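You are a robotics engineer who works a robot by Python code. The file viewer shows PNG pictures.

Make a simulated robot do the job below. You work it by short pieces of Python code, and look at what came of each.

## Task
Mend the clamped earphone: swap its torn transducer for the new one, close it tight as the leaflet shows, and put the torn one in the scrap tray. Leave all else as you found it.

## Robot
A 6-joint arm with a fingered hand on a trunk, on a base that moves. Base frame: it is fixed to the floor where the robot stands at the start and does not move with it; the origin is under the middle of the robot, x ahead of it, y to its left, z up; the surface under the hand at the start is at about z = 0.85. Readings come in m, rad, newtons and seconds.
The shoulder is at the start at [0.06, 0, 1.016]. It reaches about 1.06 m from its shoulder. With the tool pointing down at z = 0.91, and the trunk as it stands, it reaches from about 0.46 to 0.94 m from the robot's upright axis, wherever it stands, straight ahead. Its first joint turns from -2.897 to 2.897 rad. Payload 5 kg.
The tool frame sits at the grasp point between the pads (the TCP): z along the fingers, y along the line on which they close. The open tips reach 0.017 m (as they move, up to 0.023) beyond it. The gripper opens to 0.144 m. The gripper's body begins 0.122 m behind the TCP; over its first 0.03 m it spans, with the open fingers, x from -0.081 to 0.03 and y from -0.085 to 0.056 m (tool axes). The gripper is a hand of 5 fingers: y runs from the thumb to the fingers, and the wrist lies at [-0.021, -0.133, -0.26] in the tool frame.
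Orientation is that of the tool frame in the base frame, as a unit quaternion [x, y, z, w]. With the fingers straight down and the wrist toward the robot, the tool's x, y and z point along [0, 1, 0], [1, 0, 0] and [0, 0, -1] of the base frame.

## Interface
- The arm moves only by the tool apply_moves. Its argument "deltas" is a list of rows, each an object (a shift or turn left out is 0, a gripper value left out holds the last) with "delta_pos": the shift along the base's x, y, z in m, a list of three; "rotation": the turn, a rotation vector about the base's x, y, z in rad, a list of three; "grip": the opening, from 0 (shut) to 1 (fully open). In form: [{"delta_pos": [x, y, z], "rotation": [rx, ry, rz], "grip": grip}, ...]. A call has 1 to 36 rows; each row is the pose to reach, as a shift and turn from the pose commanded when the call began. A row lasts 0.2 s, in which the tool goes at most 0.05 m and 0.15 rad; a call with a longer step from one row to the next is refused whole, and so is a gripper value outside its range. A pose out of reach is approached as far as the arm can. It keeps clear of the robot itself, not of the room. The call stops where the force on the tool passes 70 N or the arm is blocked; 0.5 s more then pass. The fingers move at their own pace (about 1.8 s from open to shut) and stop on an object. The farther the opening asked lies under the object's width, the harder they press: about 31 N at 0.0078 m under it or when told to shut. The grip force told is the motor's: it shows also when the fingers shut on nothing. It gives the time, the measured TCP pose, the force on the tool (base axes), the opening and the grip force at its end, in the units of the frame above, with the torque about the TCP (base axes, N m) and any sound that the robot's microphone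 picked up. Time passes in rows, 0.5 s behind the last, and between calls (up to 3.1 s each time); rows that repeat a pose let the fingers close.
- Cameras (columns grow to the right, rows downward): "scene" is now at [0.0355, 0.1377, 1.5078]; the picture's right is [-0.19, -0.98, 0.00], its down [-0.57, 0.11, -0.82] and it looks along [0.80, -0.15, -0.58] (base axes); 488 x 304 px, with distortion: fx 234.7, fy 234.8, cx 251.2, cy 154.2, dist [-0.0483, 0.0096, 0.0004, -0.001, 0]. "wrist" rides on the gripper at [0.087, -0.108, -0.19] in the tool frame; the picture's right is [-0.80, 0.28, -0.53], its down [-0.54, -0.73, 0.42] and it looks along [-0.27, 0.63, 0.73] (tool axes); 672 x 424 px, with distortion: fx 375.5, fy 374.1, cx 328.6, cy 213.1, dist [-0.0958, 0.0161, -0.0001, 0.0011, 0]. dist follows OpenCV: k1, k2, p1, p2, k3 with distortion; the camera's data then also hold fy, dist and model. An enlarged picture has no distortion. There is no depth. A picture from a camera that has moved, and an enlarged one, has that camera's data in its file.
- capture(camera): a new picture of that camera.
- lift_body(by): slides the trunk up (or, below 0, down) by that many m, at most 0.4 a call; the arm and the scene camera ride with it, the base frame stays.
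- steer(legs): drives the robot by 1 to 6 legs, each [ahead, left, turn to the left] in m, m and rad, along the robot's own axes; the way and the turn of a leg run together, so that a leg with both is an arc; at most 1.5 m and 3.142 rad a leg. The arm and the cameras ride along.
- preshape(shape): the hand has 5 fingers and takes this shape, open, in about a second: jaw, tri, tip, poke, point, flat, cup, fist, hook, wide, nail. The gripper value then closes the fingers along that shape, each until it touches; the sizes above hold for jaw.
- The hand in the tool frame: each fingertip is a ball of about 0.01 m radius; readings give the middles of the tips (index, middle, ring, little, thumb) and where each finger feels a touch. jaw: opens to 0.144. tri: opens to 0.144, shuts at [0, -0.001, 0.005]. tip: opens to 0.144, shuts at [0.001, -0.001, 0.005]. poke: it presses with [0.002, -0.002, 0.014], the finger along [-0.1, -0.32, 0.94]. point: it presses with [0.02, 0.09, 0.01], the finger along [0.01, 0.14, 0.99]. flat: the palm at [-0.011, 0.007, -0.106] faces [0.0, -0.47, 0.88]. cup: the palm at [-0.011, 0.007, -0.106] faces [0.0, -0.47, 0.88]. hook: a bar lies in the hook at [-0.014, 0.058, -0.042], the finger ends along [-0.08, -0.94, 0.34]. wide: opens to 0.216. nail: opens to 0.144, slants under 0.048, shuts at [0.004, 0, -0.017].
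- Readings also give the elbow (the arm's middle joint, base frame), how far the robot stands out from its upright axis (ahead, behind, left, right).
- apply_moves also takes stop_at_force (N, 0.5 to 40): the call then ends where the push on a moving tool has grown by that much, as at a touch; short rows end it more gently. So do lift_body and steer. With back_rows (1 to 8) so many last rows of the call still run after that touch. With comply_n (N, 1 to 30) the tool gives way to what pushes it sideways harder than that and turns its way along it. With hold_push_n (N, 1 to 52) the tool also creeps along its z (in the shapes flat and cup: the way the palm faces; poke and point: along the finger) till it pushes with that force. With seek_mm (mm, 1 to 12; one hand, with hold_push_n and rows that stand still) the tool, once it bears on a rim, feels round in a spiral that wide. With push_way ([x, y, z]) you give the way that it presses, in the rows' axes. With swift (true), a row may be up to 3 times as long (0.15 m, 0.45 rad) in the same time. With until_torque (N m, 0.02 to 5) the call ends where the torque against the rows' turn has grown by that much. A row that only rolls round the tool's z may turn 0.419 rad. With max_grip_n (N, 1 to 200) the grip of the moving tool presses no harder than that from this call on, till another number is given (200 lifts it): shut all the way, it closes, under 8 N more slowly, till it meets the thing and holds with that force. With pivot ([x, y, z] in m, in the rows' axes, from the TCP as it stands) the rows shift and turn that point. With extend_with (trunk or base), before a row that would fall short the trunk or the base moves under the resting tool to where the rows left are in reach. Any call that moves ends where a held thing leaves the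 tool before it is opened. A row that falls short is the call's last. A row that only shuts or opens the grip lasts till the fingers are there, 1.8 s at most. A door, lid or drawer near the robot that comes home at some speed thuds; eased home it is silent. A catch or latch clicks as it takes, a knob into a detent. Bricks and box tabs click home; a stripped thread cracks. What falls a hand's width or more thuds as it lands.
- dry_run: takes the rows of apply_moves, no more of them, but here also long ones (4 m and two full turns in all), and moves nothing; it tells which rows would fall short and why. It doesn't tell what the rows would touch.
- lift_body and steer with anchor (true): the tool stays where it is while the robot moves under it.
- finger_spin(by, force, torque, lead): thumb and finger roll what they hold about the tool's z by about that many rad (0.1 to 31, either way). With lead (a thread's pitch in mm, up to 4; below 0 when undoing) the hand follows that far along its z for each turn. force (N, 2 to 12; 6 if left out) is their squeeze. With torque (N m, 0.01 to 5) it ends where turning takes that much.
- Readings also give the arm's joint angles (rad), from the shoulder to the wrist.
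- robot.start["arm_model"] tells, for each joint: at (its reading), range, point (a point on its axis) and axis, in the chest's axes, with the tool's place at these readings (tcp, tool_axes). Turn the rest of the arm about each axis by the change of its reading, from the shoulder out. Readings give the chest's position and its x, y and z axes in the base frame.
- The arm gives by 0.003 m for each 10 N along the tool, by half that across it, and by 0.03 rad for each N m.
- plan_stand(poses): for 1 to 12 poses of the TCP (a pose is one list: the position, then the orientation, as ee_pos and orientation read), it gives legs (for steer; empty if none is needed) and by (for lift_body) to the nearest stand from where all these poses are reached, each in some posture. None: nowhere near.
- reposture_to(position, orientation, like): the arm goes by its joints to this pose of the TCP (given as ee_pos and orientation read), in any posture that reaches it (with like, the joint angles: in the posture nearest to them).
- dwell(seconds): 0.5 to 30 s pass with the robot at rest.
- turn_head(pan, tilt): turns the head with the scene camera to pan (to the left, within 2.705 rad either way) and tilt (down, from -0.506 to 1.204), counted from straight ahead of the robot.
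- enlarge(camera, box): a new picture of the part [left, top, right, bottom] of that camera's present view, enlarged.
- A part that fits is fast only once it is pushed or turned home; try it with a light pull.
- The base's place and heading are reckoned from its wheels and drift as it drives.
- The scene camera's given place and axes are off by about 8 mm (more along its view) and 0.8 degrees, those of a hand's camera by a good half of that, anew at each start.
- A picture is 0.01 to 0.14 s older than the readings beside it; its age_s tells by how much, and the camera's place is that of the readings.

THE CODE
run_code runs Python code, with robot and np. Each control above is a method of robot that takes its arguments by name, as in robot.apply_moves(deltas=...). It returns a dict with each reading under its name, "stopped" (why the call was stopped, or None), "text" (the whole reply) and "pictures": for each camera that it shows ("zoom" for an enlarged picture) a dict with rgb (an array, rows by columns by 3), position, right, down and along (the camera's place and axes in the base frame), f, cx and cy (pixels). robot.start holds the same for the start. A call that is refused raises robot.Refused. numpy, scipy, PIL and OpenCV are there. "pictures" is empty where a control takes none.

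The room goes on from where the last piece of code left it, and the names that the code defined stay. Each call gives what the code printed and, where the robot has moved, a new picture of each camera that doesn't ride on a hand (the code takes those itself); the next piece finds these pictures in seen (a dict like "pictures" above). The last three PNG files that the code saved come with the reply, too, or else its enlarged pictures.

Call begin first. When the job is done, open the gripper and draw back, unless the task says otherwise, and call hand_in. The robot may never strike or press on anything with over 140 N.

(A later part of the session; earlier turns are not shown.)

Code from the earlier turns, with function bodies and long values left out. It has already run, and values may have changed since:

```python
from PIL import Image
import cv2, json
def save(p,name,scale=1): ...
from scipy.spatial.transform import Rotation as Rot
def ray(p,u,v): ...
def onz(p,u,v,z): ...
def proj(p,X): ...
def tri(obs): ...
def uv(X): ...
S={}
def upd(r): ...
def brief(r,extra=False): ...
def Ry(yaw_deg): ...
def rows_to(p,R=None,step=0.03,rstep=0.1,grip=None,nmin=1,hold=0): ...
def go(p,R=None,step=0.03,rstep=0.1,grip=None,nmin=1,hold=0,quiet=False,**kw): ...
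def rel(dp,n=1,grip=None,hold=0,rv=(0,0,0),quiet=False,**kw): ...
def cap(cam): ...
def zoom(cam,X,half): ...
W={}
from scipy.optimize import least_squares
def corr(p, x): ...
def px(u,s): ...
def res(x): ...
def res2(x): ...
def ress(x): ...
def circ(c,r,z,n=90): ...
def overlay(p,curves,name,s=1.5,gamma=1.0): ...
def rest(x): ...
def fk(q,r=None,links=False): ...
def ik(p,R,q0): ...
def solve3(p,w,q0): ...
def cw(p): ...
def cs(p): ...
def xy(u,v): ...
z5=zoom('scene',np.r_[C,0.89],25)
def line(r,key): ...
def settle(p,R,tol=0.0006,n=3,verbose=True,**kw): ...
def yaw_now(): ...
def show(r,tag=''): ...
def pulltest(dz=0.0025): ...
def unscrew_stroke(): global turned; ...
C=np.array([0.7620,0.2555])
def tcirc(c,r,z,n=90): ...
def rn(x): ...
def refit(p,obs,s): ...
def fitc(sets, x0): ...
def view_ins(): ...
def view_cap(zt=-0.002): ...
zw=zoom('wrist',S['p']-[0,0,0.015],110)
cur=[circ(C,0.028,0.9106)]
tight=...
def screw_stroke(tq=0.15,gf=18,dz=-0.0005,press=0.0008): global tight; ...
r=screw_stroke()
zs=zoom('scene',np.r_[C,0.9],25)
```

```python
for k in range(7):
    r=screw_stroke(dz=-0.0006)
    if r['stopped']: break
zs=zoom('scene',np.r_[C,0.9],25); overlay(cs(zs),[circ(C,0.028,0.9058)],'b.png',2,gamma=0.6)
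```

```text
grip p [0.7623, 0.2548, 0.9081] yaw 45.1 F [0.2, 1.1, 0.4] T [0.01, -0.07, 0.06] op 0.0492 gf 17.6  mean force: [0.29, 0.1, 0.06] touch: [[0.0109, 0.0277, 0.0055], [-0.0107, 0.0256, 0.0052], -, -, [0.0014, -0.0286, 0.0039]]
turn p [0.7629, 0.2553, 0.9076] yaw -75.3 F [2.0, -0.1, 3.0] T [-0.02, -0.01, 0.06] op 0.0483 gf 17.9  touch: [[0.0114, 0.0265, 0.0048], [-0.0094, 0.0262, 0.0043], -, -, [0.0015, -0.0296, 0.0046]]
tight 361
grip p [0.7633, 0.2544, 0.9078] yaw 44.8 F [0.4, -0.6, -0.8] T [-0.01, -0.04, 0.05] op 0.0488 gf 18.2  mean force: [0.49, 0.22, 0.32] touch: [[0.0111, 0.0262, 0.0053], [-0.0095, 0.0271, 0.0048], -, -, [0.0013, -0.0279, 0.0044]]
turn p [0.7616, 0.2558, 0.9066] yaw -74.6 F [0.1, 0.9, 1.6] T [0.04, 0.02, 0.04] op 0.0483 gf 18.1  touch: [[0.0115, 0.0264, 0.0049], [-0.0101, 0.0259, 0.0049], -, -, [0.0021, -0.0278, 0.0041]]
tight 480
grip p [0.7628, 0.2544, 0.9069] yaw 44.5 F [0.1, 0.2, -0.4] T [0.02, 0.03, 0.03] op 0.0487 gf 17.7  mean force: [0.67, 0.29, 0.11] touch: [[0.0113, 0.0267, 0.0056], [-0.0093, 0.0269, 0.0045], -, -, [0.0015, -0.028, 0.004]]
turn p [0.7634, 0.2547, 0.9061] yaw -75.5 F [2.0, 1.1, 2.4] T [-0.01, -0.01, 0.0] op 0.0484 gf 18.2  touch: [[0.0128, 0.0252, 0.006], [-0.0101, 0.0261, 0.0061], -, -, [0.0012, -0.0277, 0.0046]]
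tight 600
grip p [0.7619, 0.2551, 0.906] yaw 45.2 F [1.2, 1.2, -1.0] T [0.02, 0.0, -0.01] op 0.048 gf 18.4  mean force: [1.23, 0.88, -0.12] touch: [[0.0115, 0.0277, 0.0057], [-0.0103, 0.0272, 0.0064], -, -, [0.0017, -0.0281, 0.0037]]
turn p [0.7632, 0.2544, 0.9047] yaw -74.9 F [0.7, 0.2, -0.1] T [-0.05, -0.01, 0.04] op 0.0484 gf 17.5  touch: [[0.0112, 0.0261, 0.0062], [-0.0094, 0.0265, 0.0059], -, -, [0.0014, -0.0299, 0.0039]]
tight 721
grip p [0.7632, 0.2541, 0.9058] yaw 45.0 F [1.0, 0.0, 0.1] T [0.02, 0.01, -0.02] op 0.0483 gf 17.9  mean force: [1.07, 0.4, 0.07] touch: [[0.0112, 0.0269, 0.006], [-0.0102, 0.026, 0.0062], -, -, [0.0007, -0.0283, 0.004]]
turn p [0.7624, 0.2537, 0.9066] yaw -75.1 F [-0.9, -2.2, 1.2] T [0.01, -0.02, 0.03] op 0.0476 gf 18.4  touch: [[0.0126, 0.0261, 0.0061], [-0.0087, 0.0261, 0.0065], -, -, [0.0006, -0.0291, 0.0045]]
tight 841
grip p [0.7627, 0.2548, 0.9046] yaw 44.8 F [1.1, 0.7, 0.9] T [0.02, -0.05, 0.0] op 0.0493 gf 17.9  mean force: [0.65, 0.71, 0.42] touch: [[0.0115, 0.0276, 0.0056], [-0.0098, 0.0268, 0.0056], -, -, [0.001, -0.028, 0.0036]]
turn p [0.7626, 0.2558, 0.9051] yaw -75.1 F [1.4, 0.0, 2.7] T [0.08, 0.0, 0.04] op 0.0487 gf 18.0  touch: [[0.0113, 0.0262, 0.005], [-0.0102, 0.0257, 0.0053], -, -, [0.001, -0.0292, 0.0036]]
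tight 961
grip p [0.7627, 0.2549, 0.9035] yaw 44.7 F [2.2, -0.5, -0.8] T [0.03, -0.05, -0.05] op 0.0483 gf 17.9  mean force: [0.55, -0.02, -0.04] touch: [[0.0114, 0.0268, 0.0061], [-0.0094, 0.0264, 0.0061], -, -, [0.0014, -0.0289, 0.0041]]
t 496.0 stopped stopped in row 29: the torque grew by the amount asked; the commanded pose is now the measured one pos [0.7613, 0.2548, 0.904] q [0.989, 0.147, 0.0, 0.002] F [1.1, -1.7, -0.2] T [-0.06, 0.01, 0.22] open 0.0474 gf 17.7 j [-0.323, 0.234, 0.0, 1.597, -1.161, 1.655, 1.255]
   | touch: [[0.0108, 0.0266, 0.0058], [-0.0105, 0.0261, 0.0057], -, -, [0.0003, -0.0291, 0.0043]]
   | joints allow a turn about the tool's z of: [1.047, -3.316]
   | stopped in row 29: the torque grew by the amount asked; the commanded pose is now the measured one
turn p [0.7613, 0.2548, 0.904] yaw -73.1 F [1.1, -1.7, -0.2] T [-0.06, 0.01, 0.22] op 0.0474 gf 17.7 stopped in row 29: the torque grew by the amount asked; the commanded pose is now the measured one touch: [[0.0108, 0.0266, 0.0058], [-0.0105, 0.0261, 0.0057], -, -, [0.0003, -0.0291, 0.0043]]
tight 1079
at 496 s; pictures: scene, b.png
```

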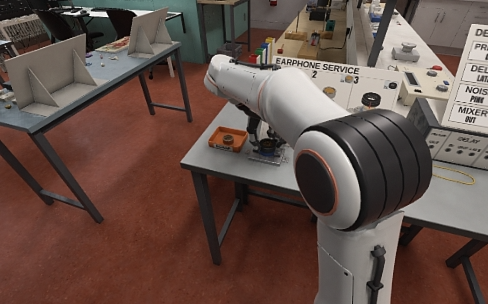

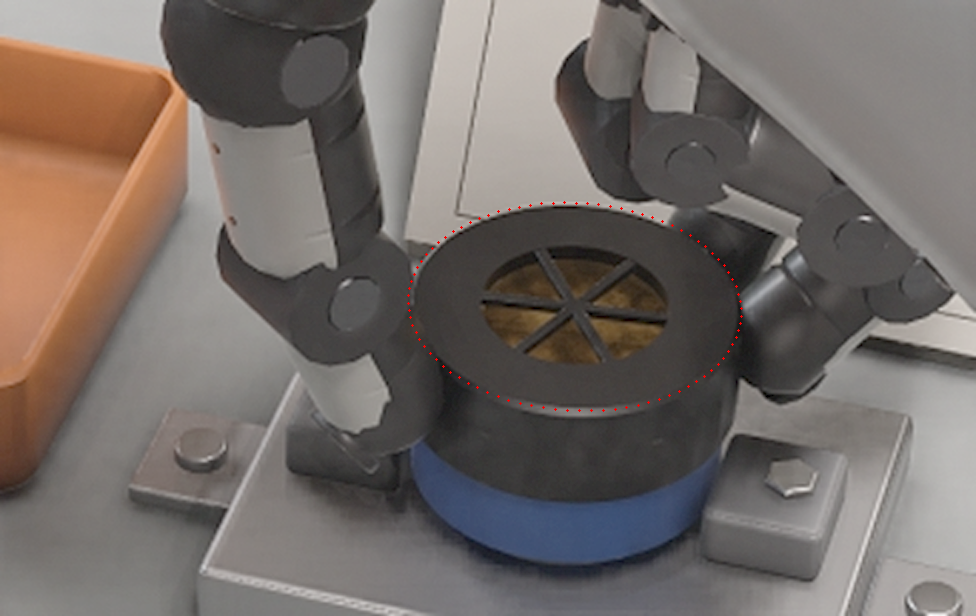

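```python
for i in range(3):
    r=upd(robot.dwell(seconds=0.8));show(r)
zw=zoom('wrist',np.r_[C,0.9058],70); overlay(cw(zw),[],'a.png',gamma=0.55)
def spokes(p,hub_px,s,r0=0.004,r1=0.0145):
    hub=onz(p,*px(hub_px,s),0.9058); g=np.asarray(p['rgb']).astype(np.float32); g=g[...,0]-g[...,2]
    out=[]
    for a in np.arange(0,60,0.25):
        pts=np.array([hub+r_*np.array([np.cos(np.radians(a+60*k)),np.sin(np.radians(a+60*k)),0]) for k in range(6) for r_ in np.linspace(r0,r1,12)])
        u=proj(p,pts).astype(np.float32); out.append(cv2.remap(g,u[:,:1].copy(),u[:,1:].copy(),cv2.INTER_LINEAR).mean())
    out=np.array(out); w=np.clip(np.median(out)-out,0,None)**2; a=np.radians(np.arange(0,60,0.25)*6)
    return np.degrees(np.arctan2((w*np.sin(a)).sum(),(w*np.cos(a)).sum()))/6%60
print('orig wrist',spokes(cw(W['G']),(521,260),1.5),'orig scene',spokes(cs(z5),(578,270),2),'now scene',spokes(cs(zs),(575,308),2))
```

```text
p [0.7613, 0.2548, 0.904] yaw -73.1 F [0.1, 1.3, 1.4] T [-0.02, -0.01, 0.23] op 0.0474 gf 17.8  mean force: [0.59, 0.09, -0.28] touch: [[0.0109, 0.0256, 0.0063], [-0.0097, 0.0259, 0.0057], -, -, [0.0001, -0.0294, 0.0039]]
 p [0.7612, 0.2547, 0.904] yaw -73.0 F [-0.5, 0.4, 0.6] T [-0.01, -0.03, 0.25] op 0.0474 gf 17.8  mean force: [-0.3, -0.11, 0.16] touch: [[0.0108, 0.0264, 0.006], [-0.0096, 0.0254, 0.0062], -, -, [0.0009, -0.0292, 0.0037]]
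 p [0.7613, 0.2547, 0.904] yaw -73.0 F [-0.8, -0.2, 0.2] T [-0.01, -0.02, 0.35] op 0.0474 gf 17.8  mean force: [-0.32, -0.46, 0.15] touch: [[0.0109, 0.0263, 0.0062], [-0.0102, 0.0262, 0.0071], -, -, [0.0012, -0.0287, 0.0043]]
orig wrist 13.231214774509006 orig scene 12.527146763120337 now scene 14.345895810243215
at 498 s; pictures: scene, a.png
```

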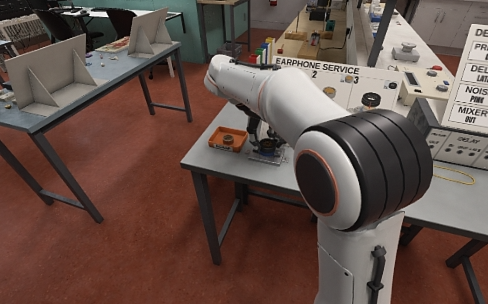

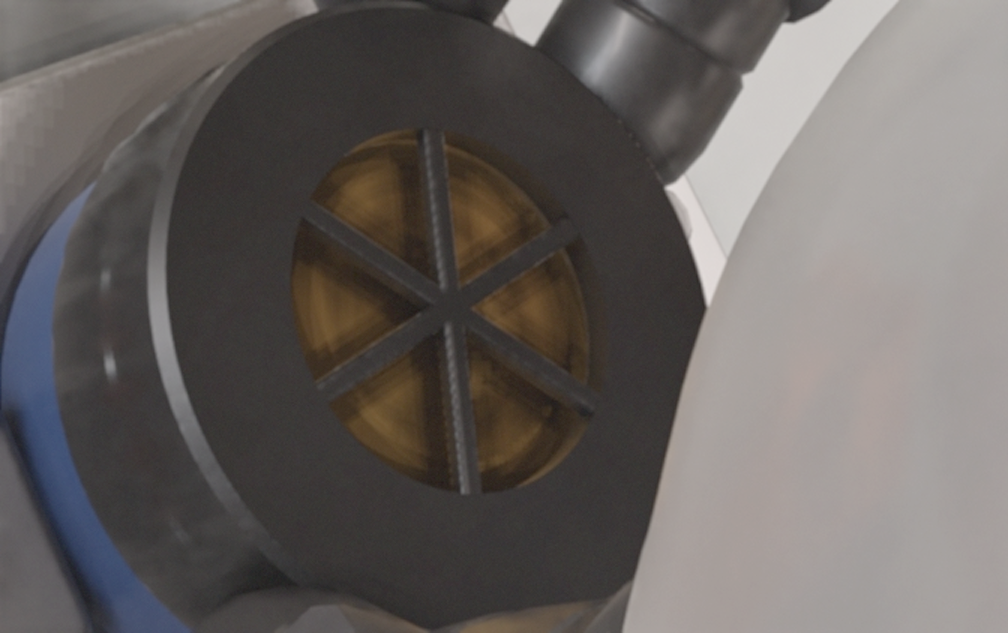

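```python
def meanT(n=4):
    return np.mean([upd(robot.dwell(seconds=0.5))['torque'][2] for i in range(n)])
def spoke_now():
    z=zoom('wrist',np.r_[C,0.9058],70); p=cw(z); u0=proj(p,np.r_[C,0.9058])[0]
    # find the hub as the centre giving the darkest six-spoke star
    g=np.asarray(z['rgb']).astype(np.float32); g=cv2.GaussianBlur(g[...,0]-g[...,2],(0,0),1.5)
    def cost(x):
        pts=np.array([[x[0]+r_*np.cos(np.radians(x[2]+60*k)),x[1]+r_*np.sin(np.radians(x[2]+60*k)),0.9052] for k in range(6) for r_ in np.linspace(0.003,0.0135,12)])
        u=proj(p,pts).astype(np.float32); return cv2.remap(gb,u[:,:1].copy(),u[:,1:].copy(),cv2.INTER_LINEAR).mean()
    gb=cv2.GaussianBlur(g,(0,0),5)
    best=min(((cost([C[0]+dx,C[1]+dy,a]),dx,dy,a) for dx in np.arange(-.003,.0031,.0005) for dy in np.arange(-.003,.0031,.0005) for a in range(4,22,2)))
    from scipy.optimize import minimize
    so=minimize(lambda x:cost([C[0]+x[0]/1000,C[1]+x[1]/1000,x[2]]),[best[1]*1000,best[2]*1000,best[3]],method='Nelder-Mead',options=dict(initial_simplex=np.array([best[1]*1000,best[2]*1000,best[3]])+np.vstack([np.zeros(3),np.diag([.3,.3,1])])))
    return so.x,z
x_,z_=spoke_now(); print('start',x_,meanT(),yaw_now())
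for i in range(3):
    r=rel([0,0,0],n=2,hold=2,rv=[0,0,np.radians(-1.2)],quiet=True,max_grip_n=25);show(r)
    T=meanT(); x_,z_=spoke_now(); print(i,'T',T,'spoke',x_)
    if T>0.42 or x_[2]<12.3: break
save(z_,'a.png',1.5)
```

```text
start [-0.0336 -0.1392 14.5142] 0.36750000000000005 -72.7515255487443
 p [0.7628, 0.2555, 0.903] yaw -74.8 F [-2.9, -2.6, -0.2] T [0.04, 0.01, 0.11] op 0.0474 gf 25.2  mean force: [-3.32, -1.89, 0.17] touch: [[0.011, 0.0264, 0.0061], [-0.0102, 0.0252, 0.0054], -, -, [0.0032, -0.029, 0.0036]]
0 T 0.010000000000000002 spoke [-0.2484 -0.3085  8.9415]
at 503 s; pictures: scene, a.png
```

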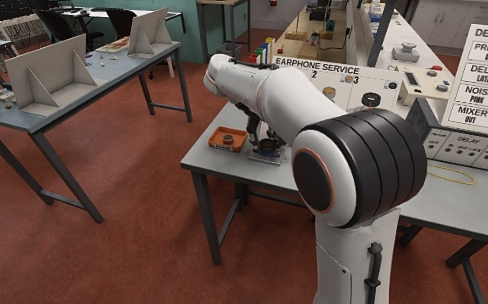

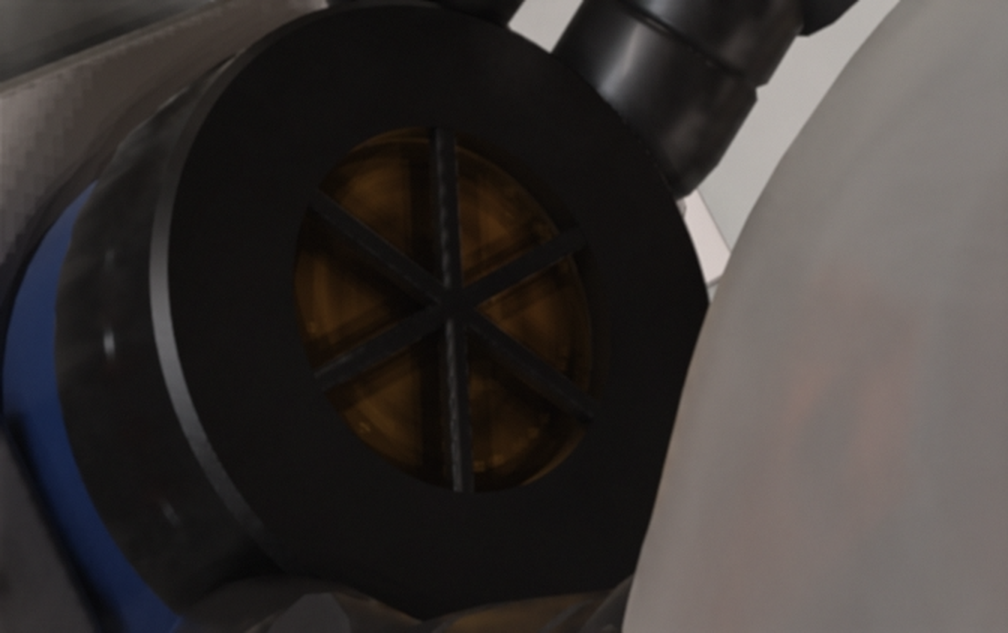

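```python
print(r['text']); print('---'); print(S['r']['text'])
print([k for k in r.keys()])
```

```text
t: 501.4
ee_pos: [0.7628, 0.2555, 0.903]
orientation: [0.991, 0.132, -0.001, 0.002]
wrist_force: [-2.9, -2.6, -0.2]
mean force: [-3.32, -1.89, 0.17]
torque: [0.04, 0.01, 0.11]
opening: 0.0474
grasp_force: 25.2
shape: tri
fingertips: [[0.0126, 0.0328, 0.0063], [-0.0123, 0.0316, 0.0056], [-0.0348, -0.0061, -0.0933], [-0.0523, -0.0082, -0.1002], [0.0016, -0.0373, 0.0041]]
touch: [[0.011, 0.0264, 0.0061], [-0.0102, 0.0252, 0.0054], -, -, [0.0032, -0.029, 0.0036]]
joint angles: [-0.323, 0.243, 0.0, 1.585, -1.166, 1.682, 1.262]
elbow: [0.3204, 0.2478, 1.2309]
joints allow a turn about the tool's z of: [1.047, -3.316]
trunk travel left (down, up): [-0.306, 0.284]
robot x, y, heading: [0.1424, 0.2047, 0.004]
stands out: [0.688, 0.319, 0.319, 0.319]
chest position: [0.1437, 0.209, 0.8969]
chest axes: [[1.0, 0.0017, -0.0008], [-0.0017, 1.0, -0.0006], [0.0008, 0.0006, 1.0]]
head pan, tilt: [-0.101, 0.723]
---
t: 503.4
ee_pos: [0.7623, 0.2537, 0.9037]
orientation: [0.991, 0.13, -0.001, 0.003]
wrist_force: [-2.5, -2.0, 0.0]
mean force: [-2.31, -1.6, -0.2]
torque: [0.02, 0.01, -0.03]
opening: 0.0473
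grasp_force: 24.8
shape: tri
fingertips: [[0.0126, 0.0328, 0.0063], [-0.0123, 0.0316, 0.0056], [-0.0348, -0.0061, -0.0933], [-0.0523, -0.0082, -0.1002], [0.0012, -0.0362, 0.0038]]
touch: [[0.0107, 0.0256, 0.0061], [-0.0108, 0.0248, 0.0051], -, -, [0.0021, -0.0283, 0.0043]]
joint angles: [-0.323, 0.246, 0.0, 1.581, -1.169, 1.686, 1.265]
elbow: [0.3191, 0.2505, 1.232]
trunk travel left (down, up): [-0.306, 0.284]
robot x, y, heading: [0.1425, 0.2047, 0.004]
stands out: [0.689, 0.319, 0.319, 0.319]
chest position: [0.1439, 0.2091, 0.8969]
chest axes: [[1.0, 0.0018, -0.0009], [-0.0018, 1.0, -0.0006], [0.0009, 0.0006, 1.0]]
head pan, tilt: [-0.101, 0.723]
['stopped', 'text', 't', 'ee_pos', 'orientation', 'wrist_force', 'mean force', 'torque', 'opening', 'grasp_force', 'shape', 'fingertips', 'touch', 'joint angles', 'elbow', "joints allow a turn about the tool's z of", 'trunk travel left (down, up)', 'robot x, y, heading', 'stands out', 'chest position', 'chest axes', 'head pan, tilt', 'pictures']
at 503 s; pictures: none, as the robot has not moved
```

```python
HEARD=[]
def upd(r):
    S['r']=r; S['p']=np.array(r['ee_pos']); S['R']=Rot.from_quat(r['orientation'])
    for l in r['text'].split('\n'):
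        if l.startswith('heard'): HEARD.append((r['t'],l)); print('HEARD',r['t'],l)
    return r
x_,z_=spoke_now(); print('start',x_,meanT(2),yaw_now())
for i in range(5):
    r=rel([0,0,0],n=2,hold=1,rv=[0,0,np.radians(-0.8)],quiet=True);show(r)
    T=meanT(2); x_,z_=spoke_now(); print(i,'T',T,'spoke',x_,yaw_now())
    if T>0.24: break
```

```text
start [-0.2439 -0.319   8.904 ] -0.08499999999999999 -75.18157335607297
 p [0.7624, 0.2538, 0.9037] yaw -75.7 F [-3.2, -1.9, 0.3] T [0.01, 0.0, -0.09] op 0.0473 gf 25.2  touch: [[0.0105, 0.0258, 0.0057], [-0.0098, 0.0267, 0.005], -, -, [0.0017, -0.0294, 0.0041]]
0 T -0.08499999999999999 spoke [ 1.0484 -0.3241  9.3209] -75.74991085606176
 p [0.7625, 0.2539, 0.9037] yaw -76.4 F [-2.1, -3.3, 0.0] T [0.0, -0.01, -0.04] op 0.0472 gf 24.6  touch: [[0.0107, 0.0258, 0.0065], [-0.0103, 0.0258, 0.005], -, -, [0.0009, -0.0288, 0.0038]]
1 T 0.0 spoke [-0.0589  0.6284  9.4367] -76.44617124847316
 p [0.7624, 0.2538, 0.9036] yaw -76.9 F [0.0, 0.3, 0.6] T [0.04, 0.02, -0.01] op 0.0472 gf 24.9  touch: [[0.0099, 0.0261, 0.0049], [-0.0091, 0.026, 0.0045], -, -, [0.001, -0.029, 0.0045]]
2 T -0.015 spoke [-0.3881 -1.5216  9.1527] -76.78837825220104
 p [0.7626, 0.2541, 0.9039] yaw -77.8 F [0.7, 0.2, 0.0] T [0.02, 0.01, 0.08] op 0.0464 gf 25.3  touch: [[0.0112, 0.0257, 0.0067], [-0.0102, 0.0262, 0.0061], -, -, [0.0013, -0.0287, 0.0045]]
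3 T 0.08499999999999999 spoke [-0.0926  0.1907  8.5558] -77.82609543237082
 p [0.7626, 0.254, 0.9039] yaw -78.9 F [0.2, 1.1, 0.5] T [0.02, 0.06, 0.16] op 0.0461 gf 25.5  touch: [[0.0111, 0.026, 0.0053], [-0.0101, 0.0262, 0.0059], -, -, [0.0002, -0.0295, 0.0047]]
4 T 0.15 spoke [0.4135 0.4547 7.5505] -78.74983508995447
at 513 s; pictures: scene, 487_zoom.png, 492_zoom.png, 497_zoom.png
```

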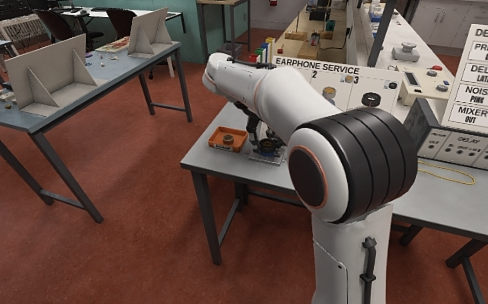

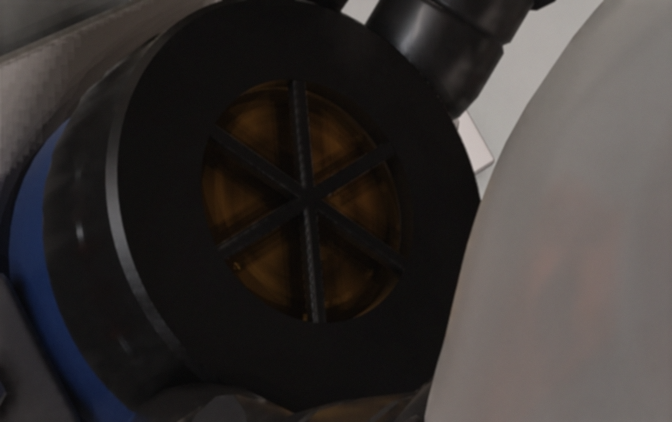

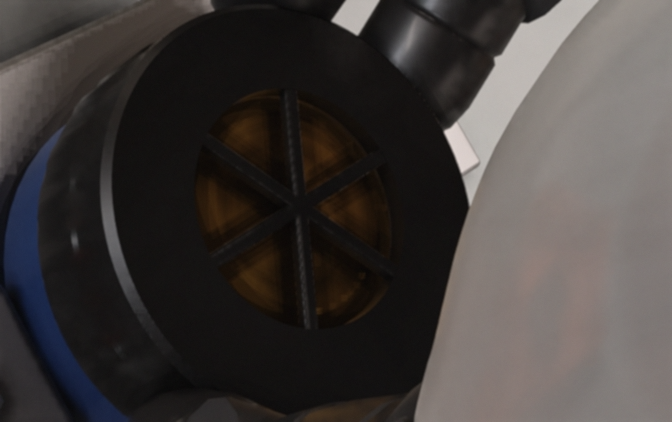

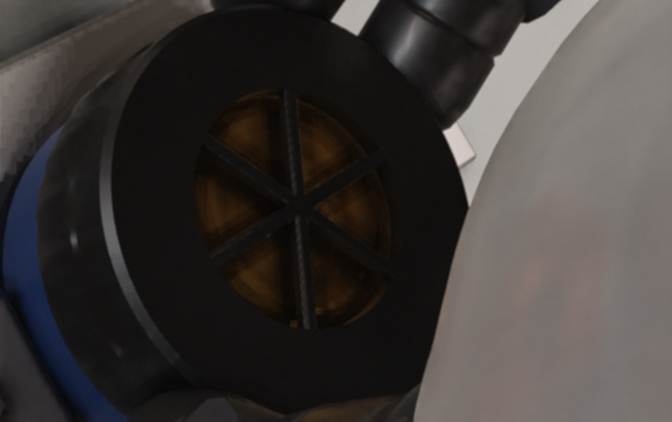

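```python
from scipy.optimize import minimize
def star(z,cal,blur,a0):
    p=cal(z); g=np.asarray(z['rgb']).astype(np.float32); gb=cv2.GaussianBlur(g[...,0]-g[...,2],(0,0),blur)
    rr=np.linspace(0.003,0.0125,14)
    def cost(x):
        A=np.radians(x[2]+60*np.arange(6))
        pts=np.stack([C[0]+x[0]/1000+np.outer(np.cos(A),rr).ravel(),C[1]+x[1]/1000+np.outer(np.sin(A),rr).ravel(),np.full(6*len(rr),0.9052)],1)
        u=proj(p,pts).astype(np.float32); return float(cv2.remap(gb,u[:,:1].copy(),u[:,1:].copy(),cv2.INTER_CUBIC).mean())
    b=min((cost([dx,dy,a]),dx,dy,a) for dx in np.arange(-3,3.1,.5) for dy in np.arange(-3,3.1,.5) for a in np.arange(a0-12,a0+13,3))
    x0=np.array(b[1:],float)
    return minimize(cost,x0,method='Nelder-Mead',options=dict(initial_simplex=x0+np.vstack([np.zeros(3),np.diag([.3,.3,1])]))).x
def ang(a0=8):
    zs=zoom('scene',np.r_[C,0.9],25); zw=zoom('wrist',np.r_[C,0.9058],70)
    return round(star(zs,cs,1.5,a0)[2],2),round(star(zw,cw,5,a0)[2],2),zs
a=ang(); print('start',a[:2],meanT(3),yaw_now())
for i in range(5):
    r=rel([0,0,0],n=2,hold=1,rv=[0,0,np.radians(-0.8)],quiet=True)
    T=meanT(3); a=ang(); print(i,'T0',r['torque'][2],'T',round(T,3),'spoke',a[:2],'yaw',round(yaw_now(),2),r['wrist_force'])
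    if T>0.28: break
overlay(cs(a[2]),[circ(C,0.028,0.9058)],'b.png',2,gamma=0.6)
```

```text
start (np.float64(7.67), np.float64(7.6)) 0.12666666666666668 -78.74983508995447
0 T0 0.09 T 0.133 spoke (np.float64(6.78), np.float64(6.75)) yaw -79.56 [-2.3, -1.4, -0.5]
1 T0 0.15 T 0.133 spoke (np.float64(5.6), np.float64(5.68)) yaw -80.13 [-1.8, 0.2, -0.3]
2 T0 0.18 T 0.153 spoke (np.float64(4.14), np.float64(4.26)) yaw -81.05 [-0.5, 0.2, -0.1]
3 T0 0.11 T 0.153 spoke (np.float64(4.16), np.float64(4.13)) yaw -81.85 [-1.4, -2.5, -0.7]
4 T0 0.18 T 0.183 spoke (np.float64(3.62), np.float64(3.48)) yaw -82.43 [-1.4, -2.5, 0.0]
at 526 s; pictures: scene, b.png
```

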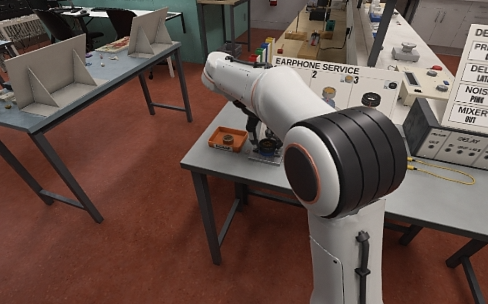

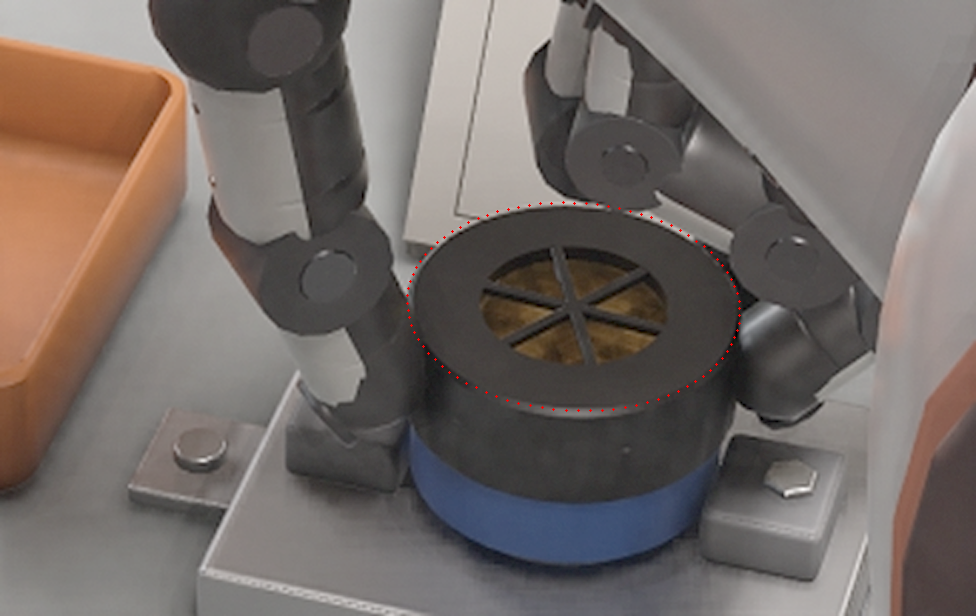

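```python
rel([0,0,0],grip=0.52,hold=2,quiet=True)
r=go([0.7626,0.2550,0.9035],Ry(40),rstep=0.11,hold=1,quiet=True);show(r)
a=ang(3); print(a[:2]); zn=a[2]
print('star orig',star(z5,cs,1.5,13),'now',star(zn,cs,1.5,3))
def rect(z,cal,plane_y=None):
    # re-render about the axis in a common vertical plane facing the camera
    p=cal(z); d=np.r_[C,0]-np.r_[p['position'][:2],0]; d/=np.linalg.norm(d); l=np.array([d[1],-d[0],0])
    a_,b_=np.meshgrid(np.arange(-0.06,0.06,0.0001),np.arange(0.94,0.83,-0.0001))
    P=np.r_[C,0]+a_.reshape(-1,1)*l+b_.reshape(-1,1)*np.array([0,0,1.])
    X=P-p['position']; c=np.stack([X@p['right'],X@p['down'],X@p['along']],1)
    u=(c[:,0]/c[:,2]*p['f']+p['cx']).reshape(a_.shape).astype(np.float32); v=(c[:,1]/c[:,2]*p['f']+p['cy']).reshape(a_.shape).astype(np.float32)
    return cv2.remap(np.asarray(z['rgb']).astype(np.uint8),u,v,cv2.INTER_CUBIC)
A=rect(z5,cs);B=rect(zn,cs)
gam=lambda im:(255*(im/255.)**0.6).astype(np.uint8)
comp=gam(A).copy(); 
for k in range(0,1200,200): comp[:,k:k+100]=gam(B)[:,k:k+100]
Image.fromarray(comp).save('a.png')
```

```text
p [0.7622, 0.2524, 0.9039] yaw 39.9 F [-0.7, -0.6, -0.7] T [0.01, -0.04, 0.01] op 0.0747 gf 0.1 
(np.float64(4.15), np.float64(3.7))
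star orig [-1.2082  0.3159 12.8293] now [-0.6511 -0.007   4.1457]
at 532 s; pictures: scene, a.png
```

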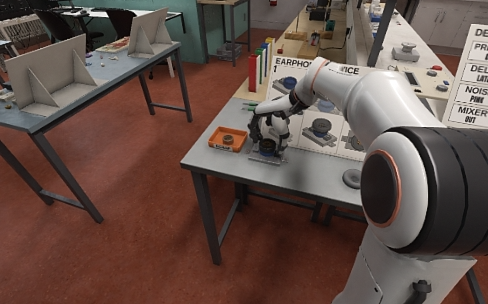

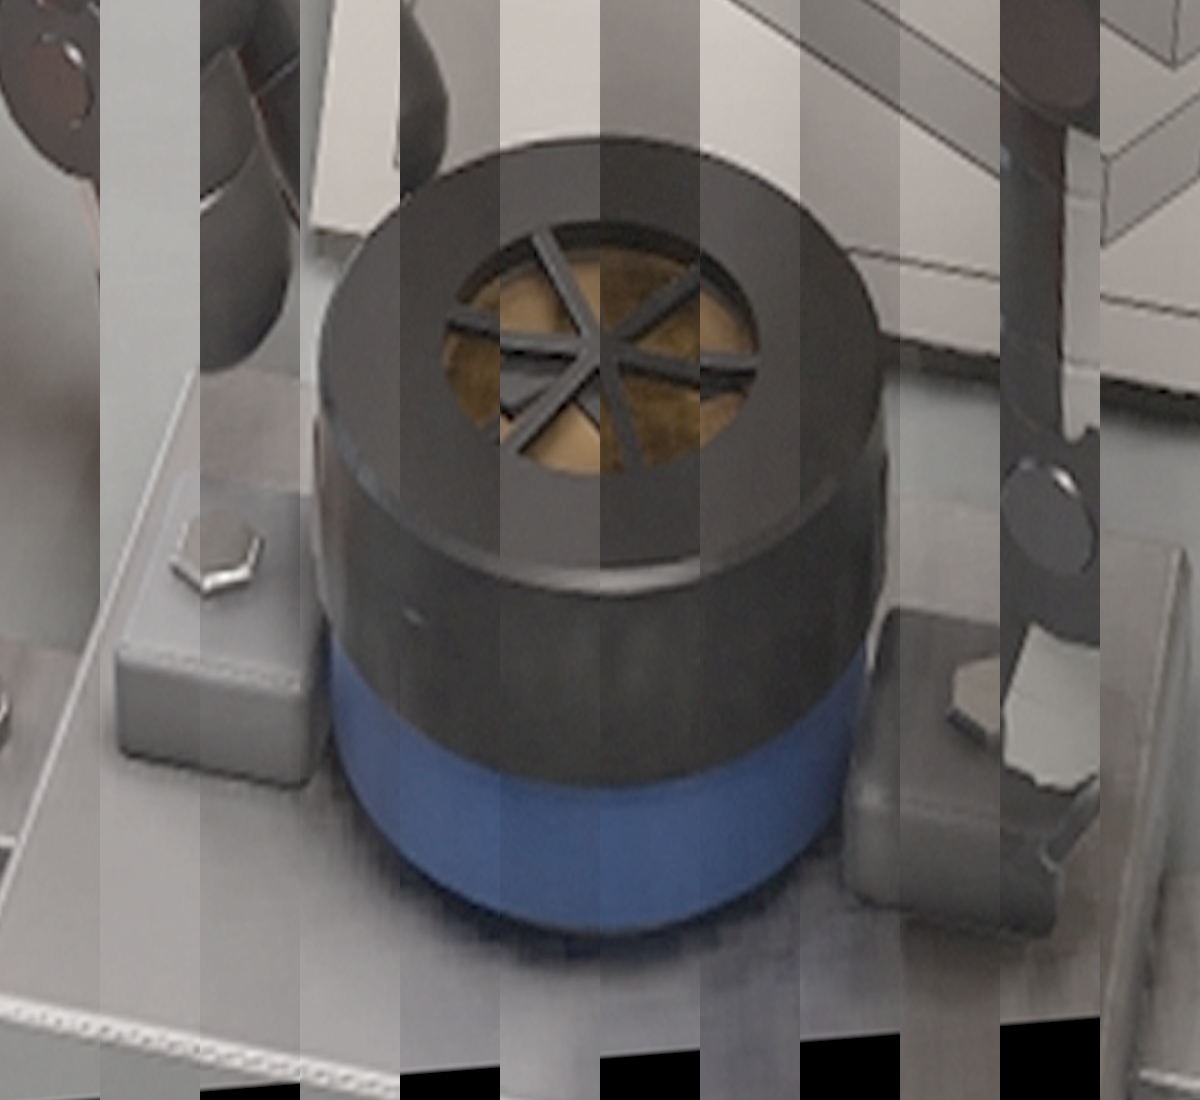

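```python
def edge(im,x0,x1,y0,y1,f):
    pr=f(im[y0:y1,x0:x1].astype(float)).mean(1); d=np.abs(np.gradient(cv2.GaussianBlur(pr.reshape(-1,1),(0,0),2).ravel())); k=d.argmax(); w=d[max(k-5,0):k+6]; return y0+(np.arange(max(k-5,0),max(k-5,0)+len(w))*w**2).sum()/(w**2).sum()
lum=lambda a:a.mean(2); blu=lambda a:a[...,2]-a[...,0]
def edges(im): return np.array([edge(im,570,640,115,160,lum),edge(im,570,640,765,815,blu),edge(im,570,640,910,960,blu),edge(im,180,230,750,790,lum)])
eA=edges(A);print('far rim, cap skirt, shell bottom, block bottom (0.1 mm)');print(eA);print(edges(B),edges(B)-eA); print(edges(rect(zs,cs))-eA)
```

```text
far rim, cap skirt, shell bottom, block bottom (0.1 mm)
[135.1447 787.2896 925.1722 776.0748]
[134.5999 788.0534 926.0014 776.8854] [-0.5449  0.7638  0.8293  0.8106]
[-1.2637 -0.283  -0.1166 -4.8552]
at 532 s; pictures: none, as the robot has not moved
```

```python
rel([0.0004,0.0015,-0.001],n=2,hold=1,quiet=True)
r=rel([0,0,0],grip=0.2,hold=4,max_grip_n=25,quiet=True);show(r,'grip')
a=ang(3); print('start',a[:2],meanT(3),yaw_now())
a0=a[0]
for i in range(9):
    r=rel([0,0,0],n=3,hold=1,rv=[0,0,np.radians(-2)],quiet=True)
    T=meanT(3); a=ang(a0-1); a0=a[0]; print(i,'T0',r['torque'][2],'T',round(T,3),'spoke',a[:2],'yaw',round(yaw_now(),2),r['wrist_force'])
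    if T>0.3: break
overlay(cs(a[2]),[circ(C,0.028,0.9058)],'b.png',2,gamma=0.6)
```

```text
grip p [0.7623, 0.2544, 0.9024] yaw 40.1 F [0.9, 0.8, 0.1] T [0.0, 0.0, 0.04] op 0.048 gf 24.6  mean force: [1.06, 0.43, 0.0] touch: [[0.0109, 0.0273, 0.0059], [-0.0099, 0.0262, 0.0049], -, -, [0.0009, -0.0277, 0.0043]]
start (np.float64(3.98), np.float64(3.81)) 0.049999999999999996 40.0976806299283
0 T0 0.16 T 0.157 spoke (np.float64(3.41), np.float64(3.14)) yaw 38.56 [0.1, 2.8, -0.3]
1 T0 0.16 T 0.163 spoke (np.float64(1.36), np.float64(0.98)) yaw 36.61 [0.3, 1.8, 0.9]
2 T0 0.2 T 0.2 spoke (np.float64(-0.99), np.float64(-1.39)) yaw 34.56 [1.4, -0.3, -0.5]
3 T0 0.22 T 0.203 spoke (np.float64(-3.04), np.float64(-3.45)) yaw 32.51 [0.7, 1.5, 0.3]
4 T0 0.25 T 0.21 spoke (np.float64(-4.78), np.float64(-5.0)) yaw 30.82 [1.7, 1.6, 0.4]
5 T0 0.26 T 0.237 spoke (np.float64(-6.14), np.float64(-6.35)) yaw 28.56 [1.1, 1.9, -1.0]
6 T0 0.23 T 0.29 spoke (np.float64(-9.03), np.float64(-9.25)) yaw 26.81 [0.2, 2.0, 0.1]
7 T0 0.28 T 0.277 spoke (np.float64(-10.6), np.float64(-10.72)) yaw 24.91 [1.7, 0.9, -1.1]
8 T0 0.29 T 0.31 spoke (np.float64(-12.52), np.float64(-12.41)) yaw 22.84 [1.4, 2.0, -0.9]
at 559 s; pictures: scene, b.png
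```

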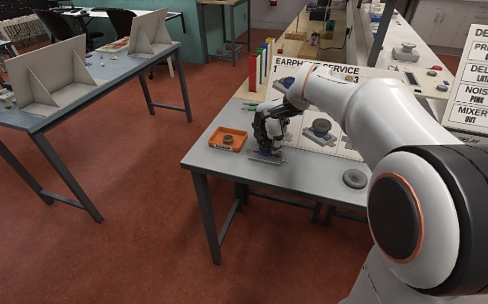

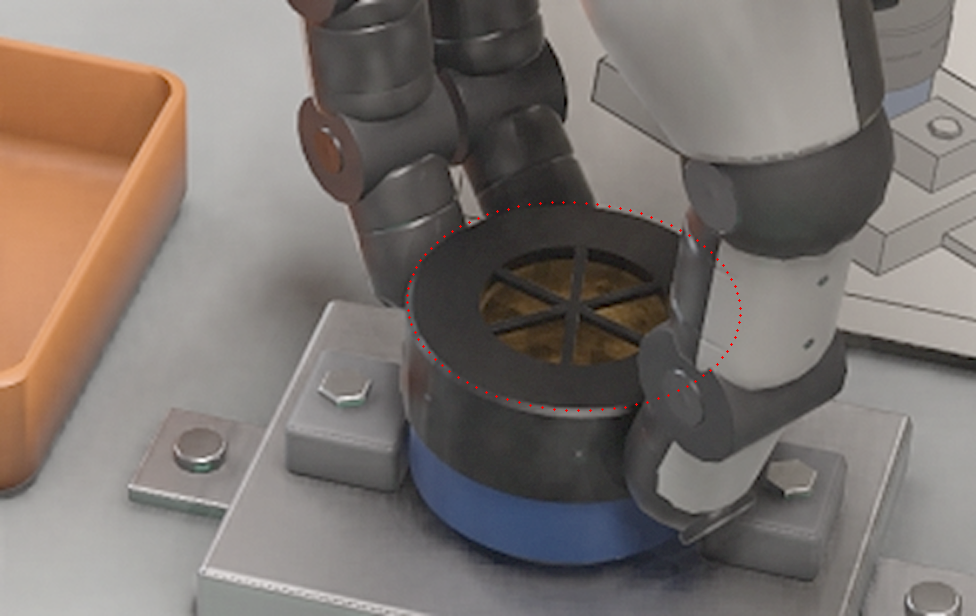

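```python
rel([0,0,0],n=1,hold=1,rv=[0,0,np.radians(1.5)],quiet=True)
r=rel([0,0,0],grip=0.56,hold=3,quiet=True);show(r)
r=rel([0,0,0.06],n=6,hold=1,quiet=True);show(r)
a=ang(-12); print(a[:2]); B=rect(a[2],cs); print(edges(B)-eA); overlay(cs(a[2]),[],'c.png',2,gamma=0.7)
r=go([0.6187,0.0,0.96],Ry(0),step=0.02,grip=0.7,hold=2,quiet=True);show(r)
r=go([0.6187,0.0,0.905],Ry(0),step=0.008,hold=2,quiet=True);show(r)
cu=np.array([0.6182,0.0005])
z=zoom('wrist',np.r_[cu,0.865],130); overlay(cw(z),[circ(cu,0.0365,0.863)],'a.png',gamma=0.7); zcu=z
z=zoom('scene',np.r_[cu,0.865],35); overlay(cs(z),[circ(cu,0.0365,0.863)],'b.png',2,gamma=0.7); zcus=z
```

```text
p [0.7627, 0.2533, 0.9015] yaw 23.7 F [0.2, 0.8, 0.3] T [-0.03, 0.0, -0.02] op 0.0812 gf 0.1  mean force: [0.55, 0.25, -0.22]
 p [0.7619, 0.2549, 0.9635] yaw 23.7 F [-0.1, -0.3, -1.0] T [0.01, 0.04, 0.02] op 0.0812 gf 0.0 
(np.float64(-11.98), np.float64(-12.36))
[-0.4731  0.8272 -0.1841  2.6844]
 p [0.62, 0.001, 0.9591] yaw -0.2 F [0.0, -0.2, 0.5] T [0.03, 0.01, 0.0] op 0.101 gf 0.0  mean force: [-0.1, -0.02, 0.09]
 p [0.6178, -0.0015, 0.9045] yaw -0.2 F [-0.2, -0.3, 0.1] T [-0.02, 0.02, 0.02] op 0.101 gf 0.1  mean force: [-0.29, 0.1, 0.05]
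at 569 s; pictures: scene, c.png, a.png, b.png
```

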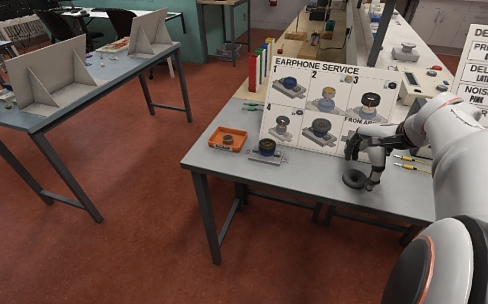

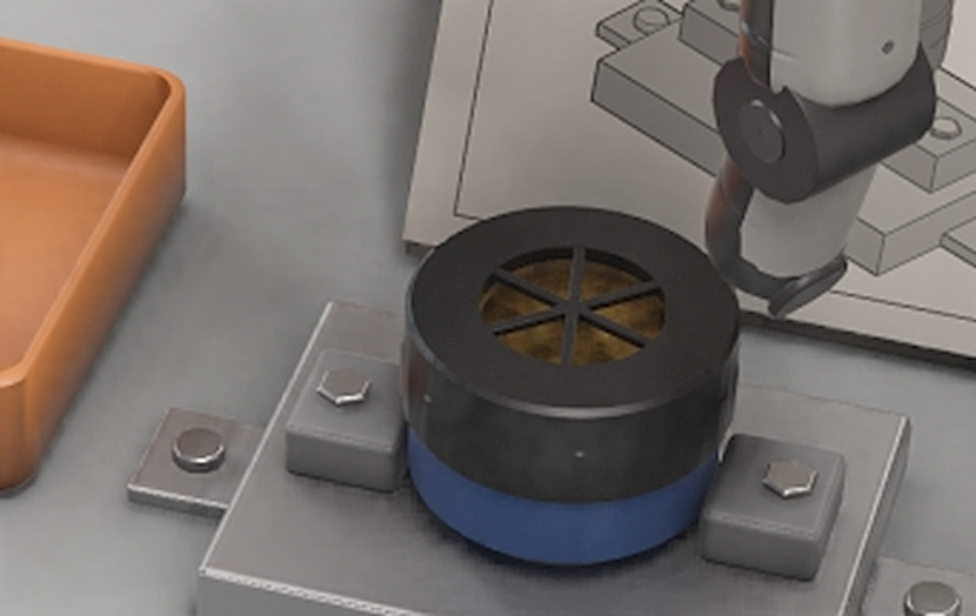

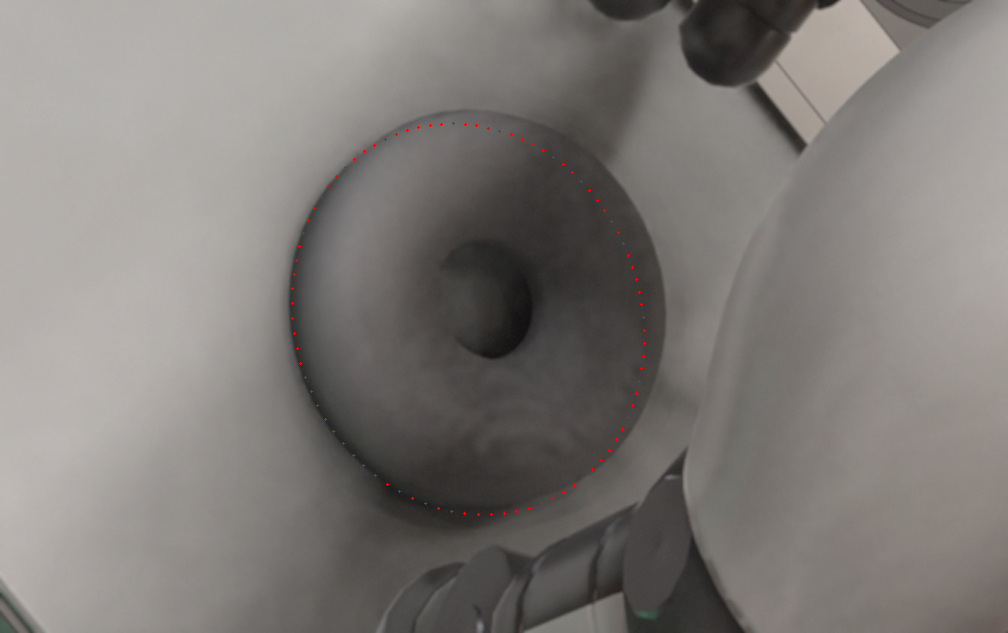

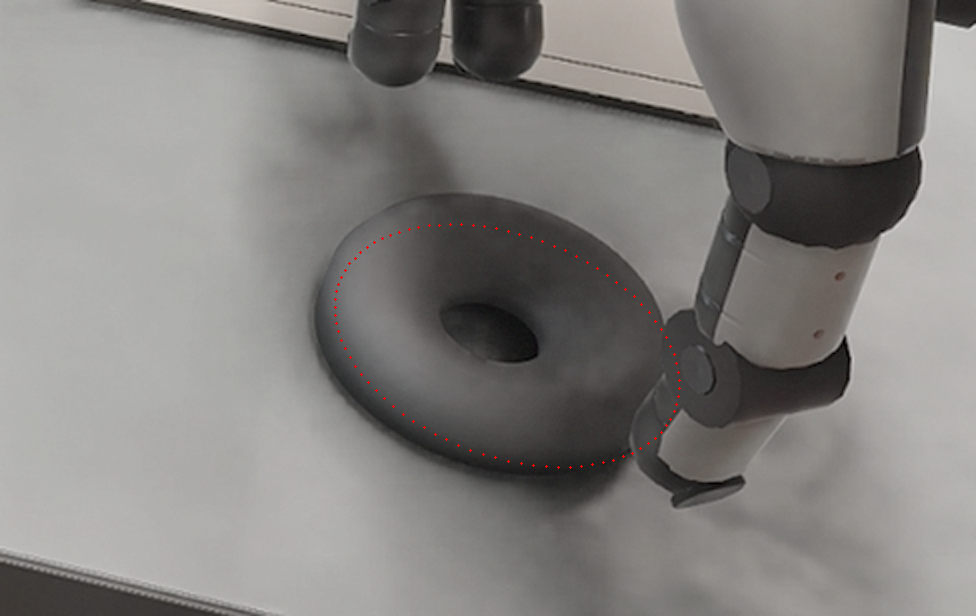

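```python
def fit_torus(sets,x0):
    def f(x):
        cc=circ(x[:2],0.0203,x[2],720); out=[]
        for p,s,l in sets:
            for u in l:
                o,d=ray(p,*px(u,s)); out.append(np.linalg.norm(np.cross(cc-o,d),axis=1).min()-0.017)
        return np.array(out)*1000
    so=least_squares(f,x0,x_scale=.001); print(so.x,f(so.x).round(1)); return so.x
xc=fit_torus([(cw(zcu),1.5,[(289,295),(468,109),(666,320),(480,517)]),(cs(zcus),2,[(315,315),(452,193),(545,474),(600,250)]),(cw(W['cu1']),1.5,[(310,295),(492,110),(667,295),(490,487)])],[0.62,0.001,0.863])
r=go([xc[0]+0.0005,xc[1],0.869],Ry(0),step=0.003,stop_at_force=3,quiet=True);show(r)
r=rel([0,0,0],grip=0.3,hold=5,max_grip_n=22,quiet=True);show(r);print(line(r,'fingertips'))
CUgrip=S['p'].copy()
z=zoom('scene',np.r_[cu,0.865],35); overlay(cs(z),[],'b.png',2,gamma=0.7)
r=rel([0,0,0.02],n=4,quiet=True);show(r)
r=rel([0,0,0.07],n=5,quiet=True);show(r)
r=go([0.7622,0.2552,0.955],Ry(30),step=0.015,hold=2,quiet=True);show(r)
r=go([0.7622,0.2552,0.930],Ry(30),step=0.004,hold=3,stop_at_force=2.5,quiet=True);show(r)
zs=zoom('scene',np.r_[C,0.91],28); overlay(cs(zs),[circ(C,0.028,0.9058),circ(C,0.0365,S['p'][2]-0.005)],'c.png',2,gamma=0.7)
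zw=zoom('wrist',S['p'],140); overlay(cw(zw),[circ(C,0.028,0.9058),circ(C,0.0365,S['p'][2]-0.005)],'a.png',gamma=0.7)
```

```text
[ 0.6218 -0.0003  0.8607] [ 0.  -0.6  0.7  2.1  1.8  0.8 -1.7 -2.4 -0.5  0.2  1.1  0.2]
 p [0.6221, -0.0003, 0.8684] yaw 0.3 F [0.2, -0.8, -0.1] T [-0.04, 0.05, -0.01] op 0.101 gf 0.1 
 p [0.6224, -0.0004, 0.8681] yaw 0.3 F [0.8, 1.1, 1.2] T [0.02, 0.01, -0.01] op 0.0616 gf 21.5  mean force: [-0.02, -0.19, 0.1] touch: [[0.0103, 0.0341, 0.0059], [-0.0117, 0.0338, 0.0062], -, -, [0.0008, -0.0372, 0.005]]
['fingertips: [[0.0118, 0.0399, 0.006], [-0.012, 0.0405, 0.0059], [-0.0354, -0.008, -0.0917], [-0.0526, -0.0075, -0.0999], [0.0, -0.0455, 0.0038]]']
 p [0.6215, -0.0005, 0.889] yaw 0.3 F [-0.2, -1.3, -1.3] T [-0.04, 0.0, 0.02] op 0.0616 gf 22.4  touch: [[0.0098, 0.0342, 0.0061], [-0.0121, 0.0334, 0.0067], -, -, [0.0, -0.0375, 0.004]]
 p [0.6215, -0.0001, 0.9598] yaw 0.3 F [-0.3, -0.3, 0.5] T [0.01, 0.0, 0.02] op 0.0616 gf 21.3  touch: [[0.0089, 0.0341, 0.0059], [-0.0113, 0.0345, 0.0055], -, -, [0.0003, -0.0373, 0.0052]]
 p [0.7632, 0.2547, 0.9557] yaw 29.6 F [-0.5, 0.8, 0.3] T [0.01, 0.0, -0.03] op 0.0615 gf 22.1  mean force: [-0.03, 0.21, -0.35] touch: [[0.0097, 0.0337, 0.0053], [-0.012, 0.0326, 0.0063], -, -, [0.0, -0.0367, 0.0052]]
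 p [0.7621, 0.2557, 0.9287] yaw 30.3 F [0.2, 0.0, -1.4] T [-0.01, -0.04, -0.01] op 0.0615 gf 22.4  mean force: [-0.11, -0.08, -0.34] touch: [[0.0099, 0.033, 0.0057], [-0.0115, 0.0341, 0.0063], -, -, [-0.0006, -0.0366, 0.0056]]
at 584 s; pictures: scene, b.png, c.png, a.png
```

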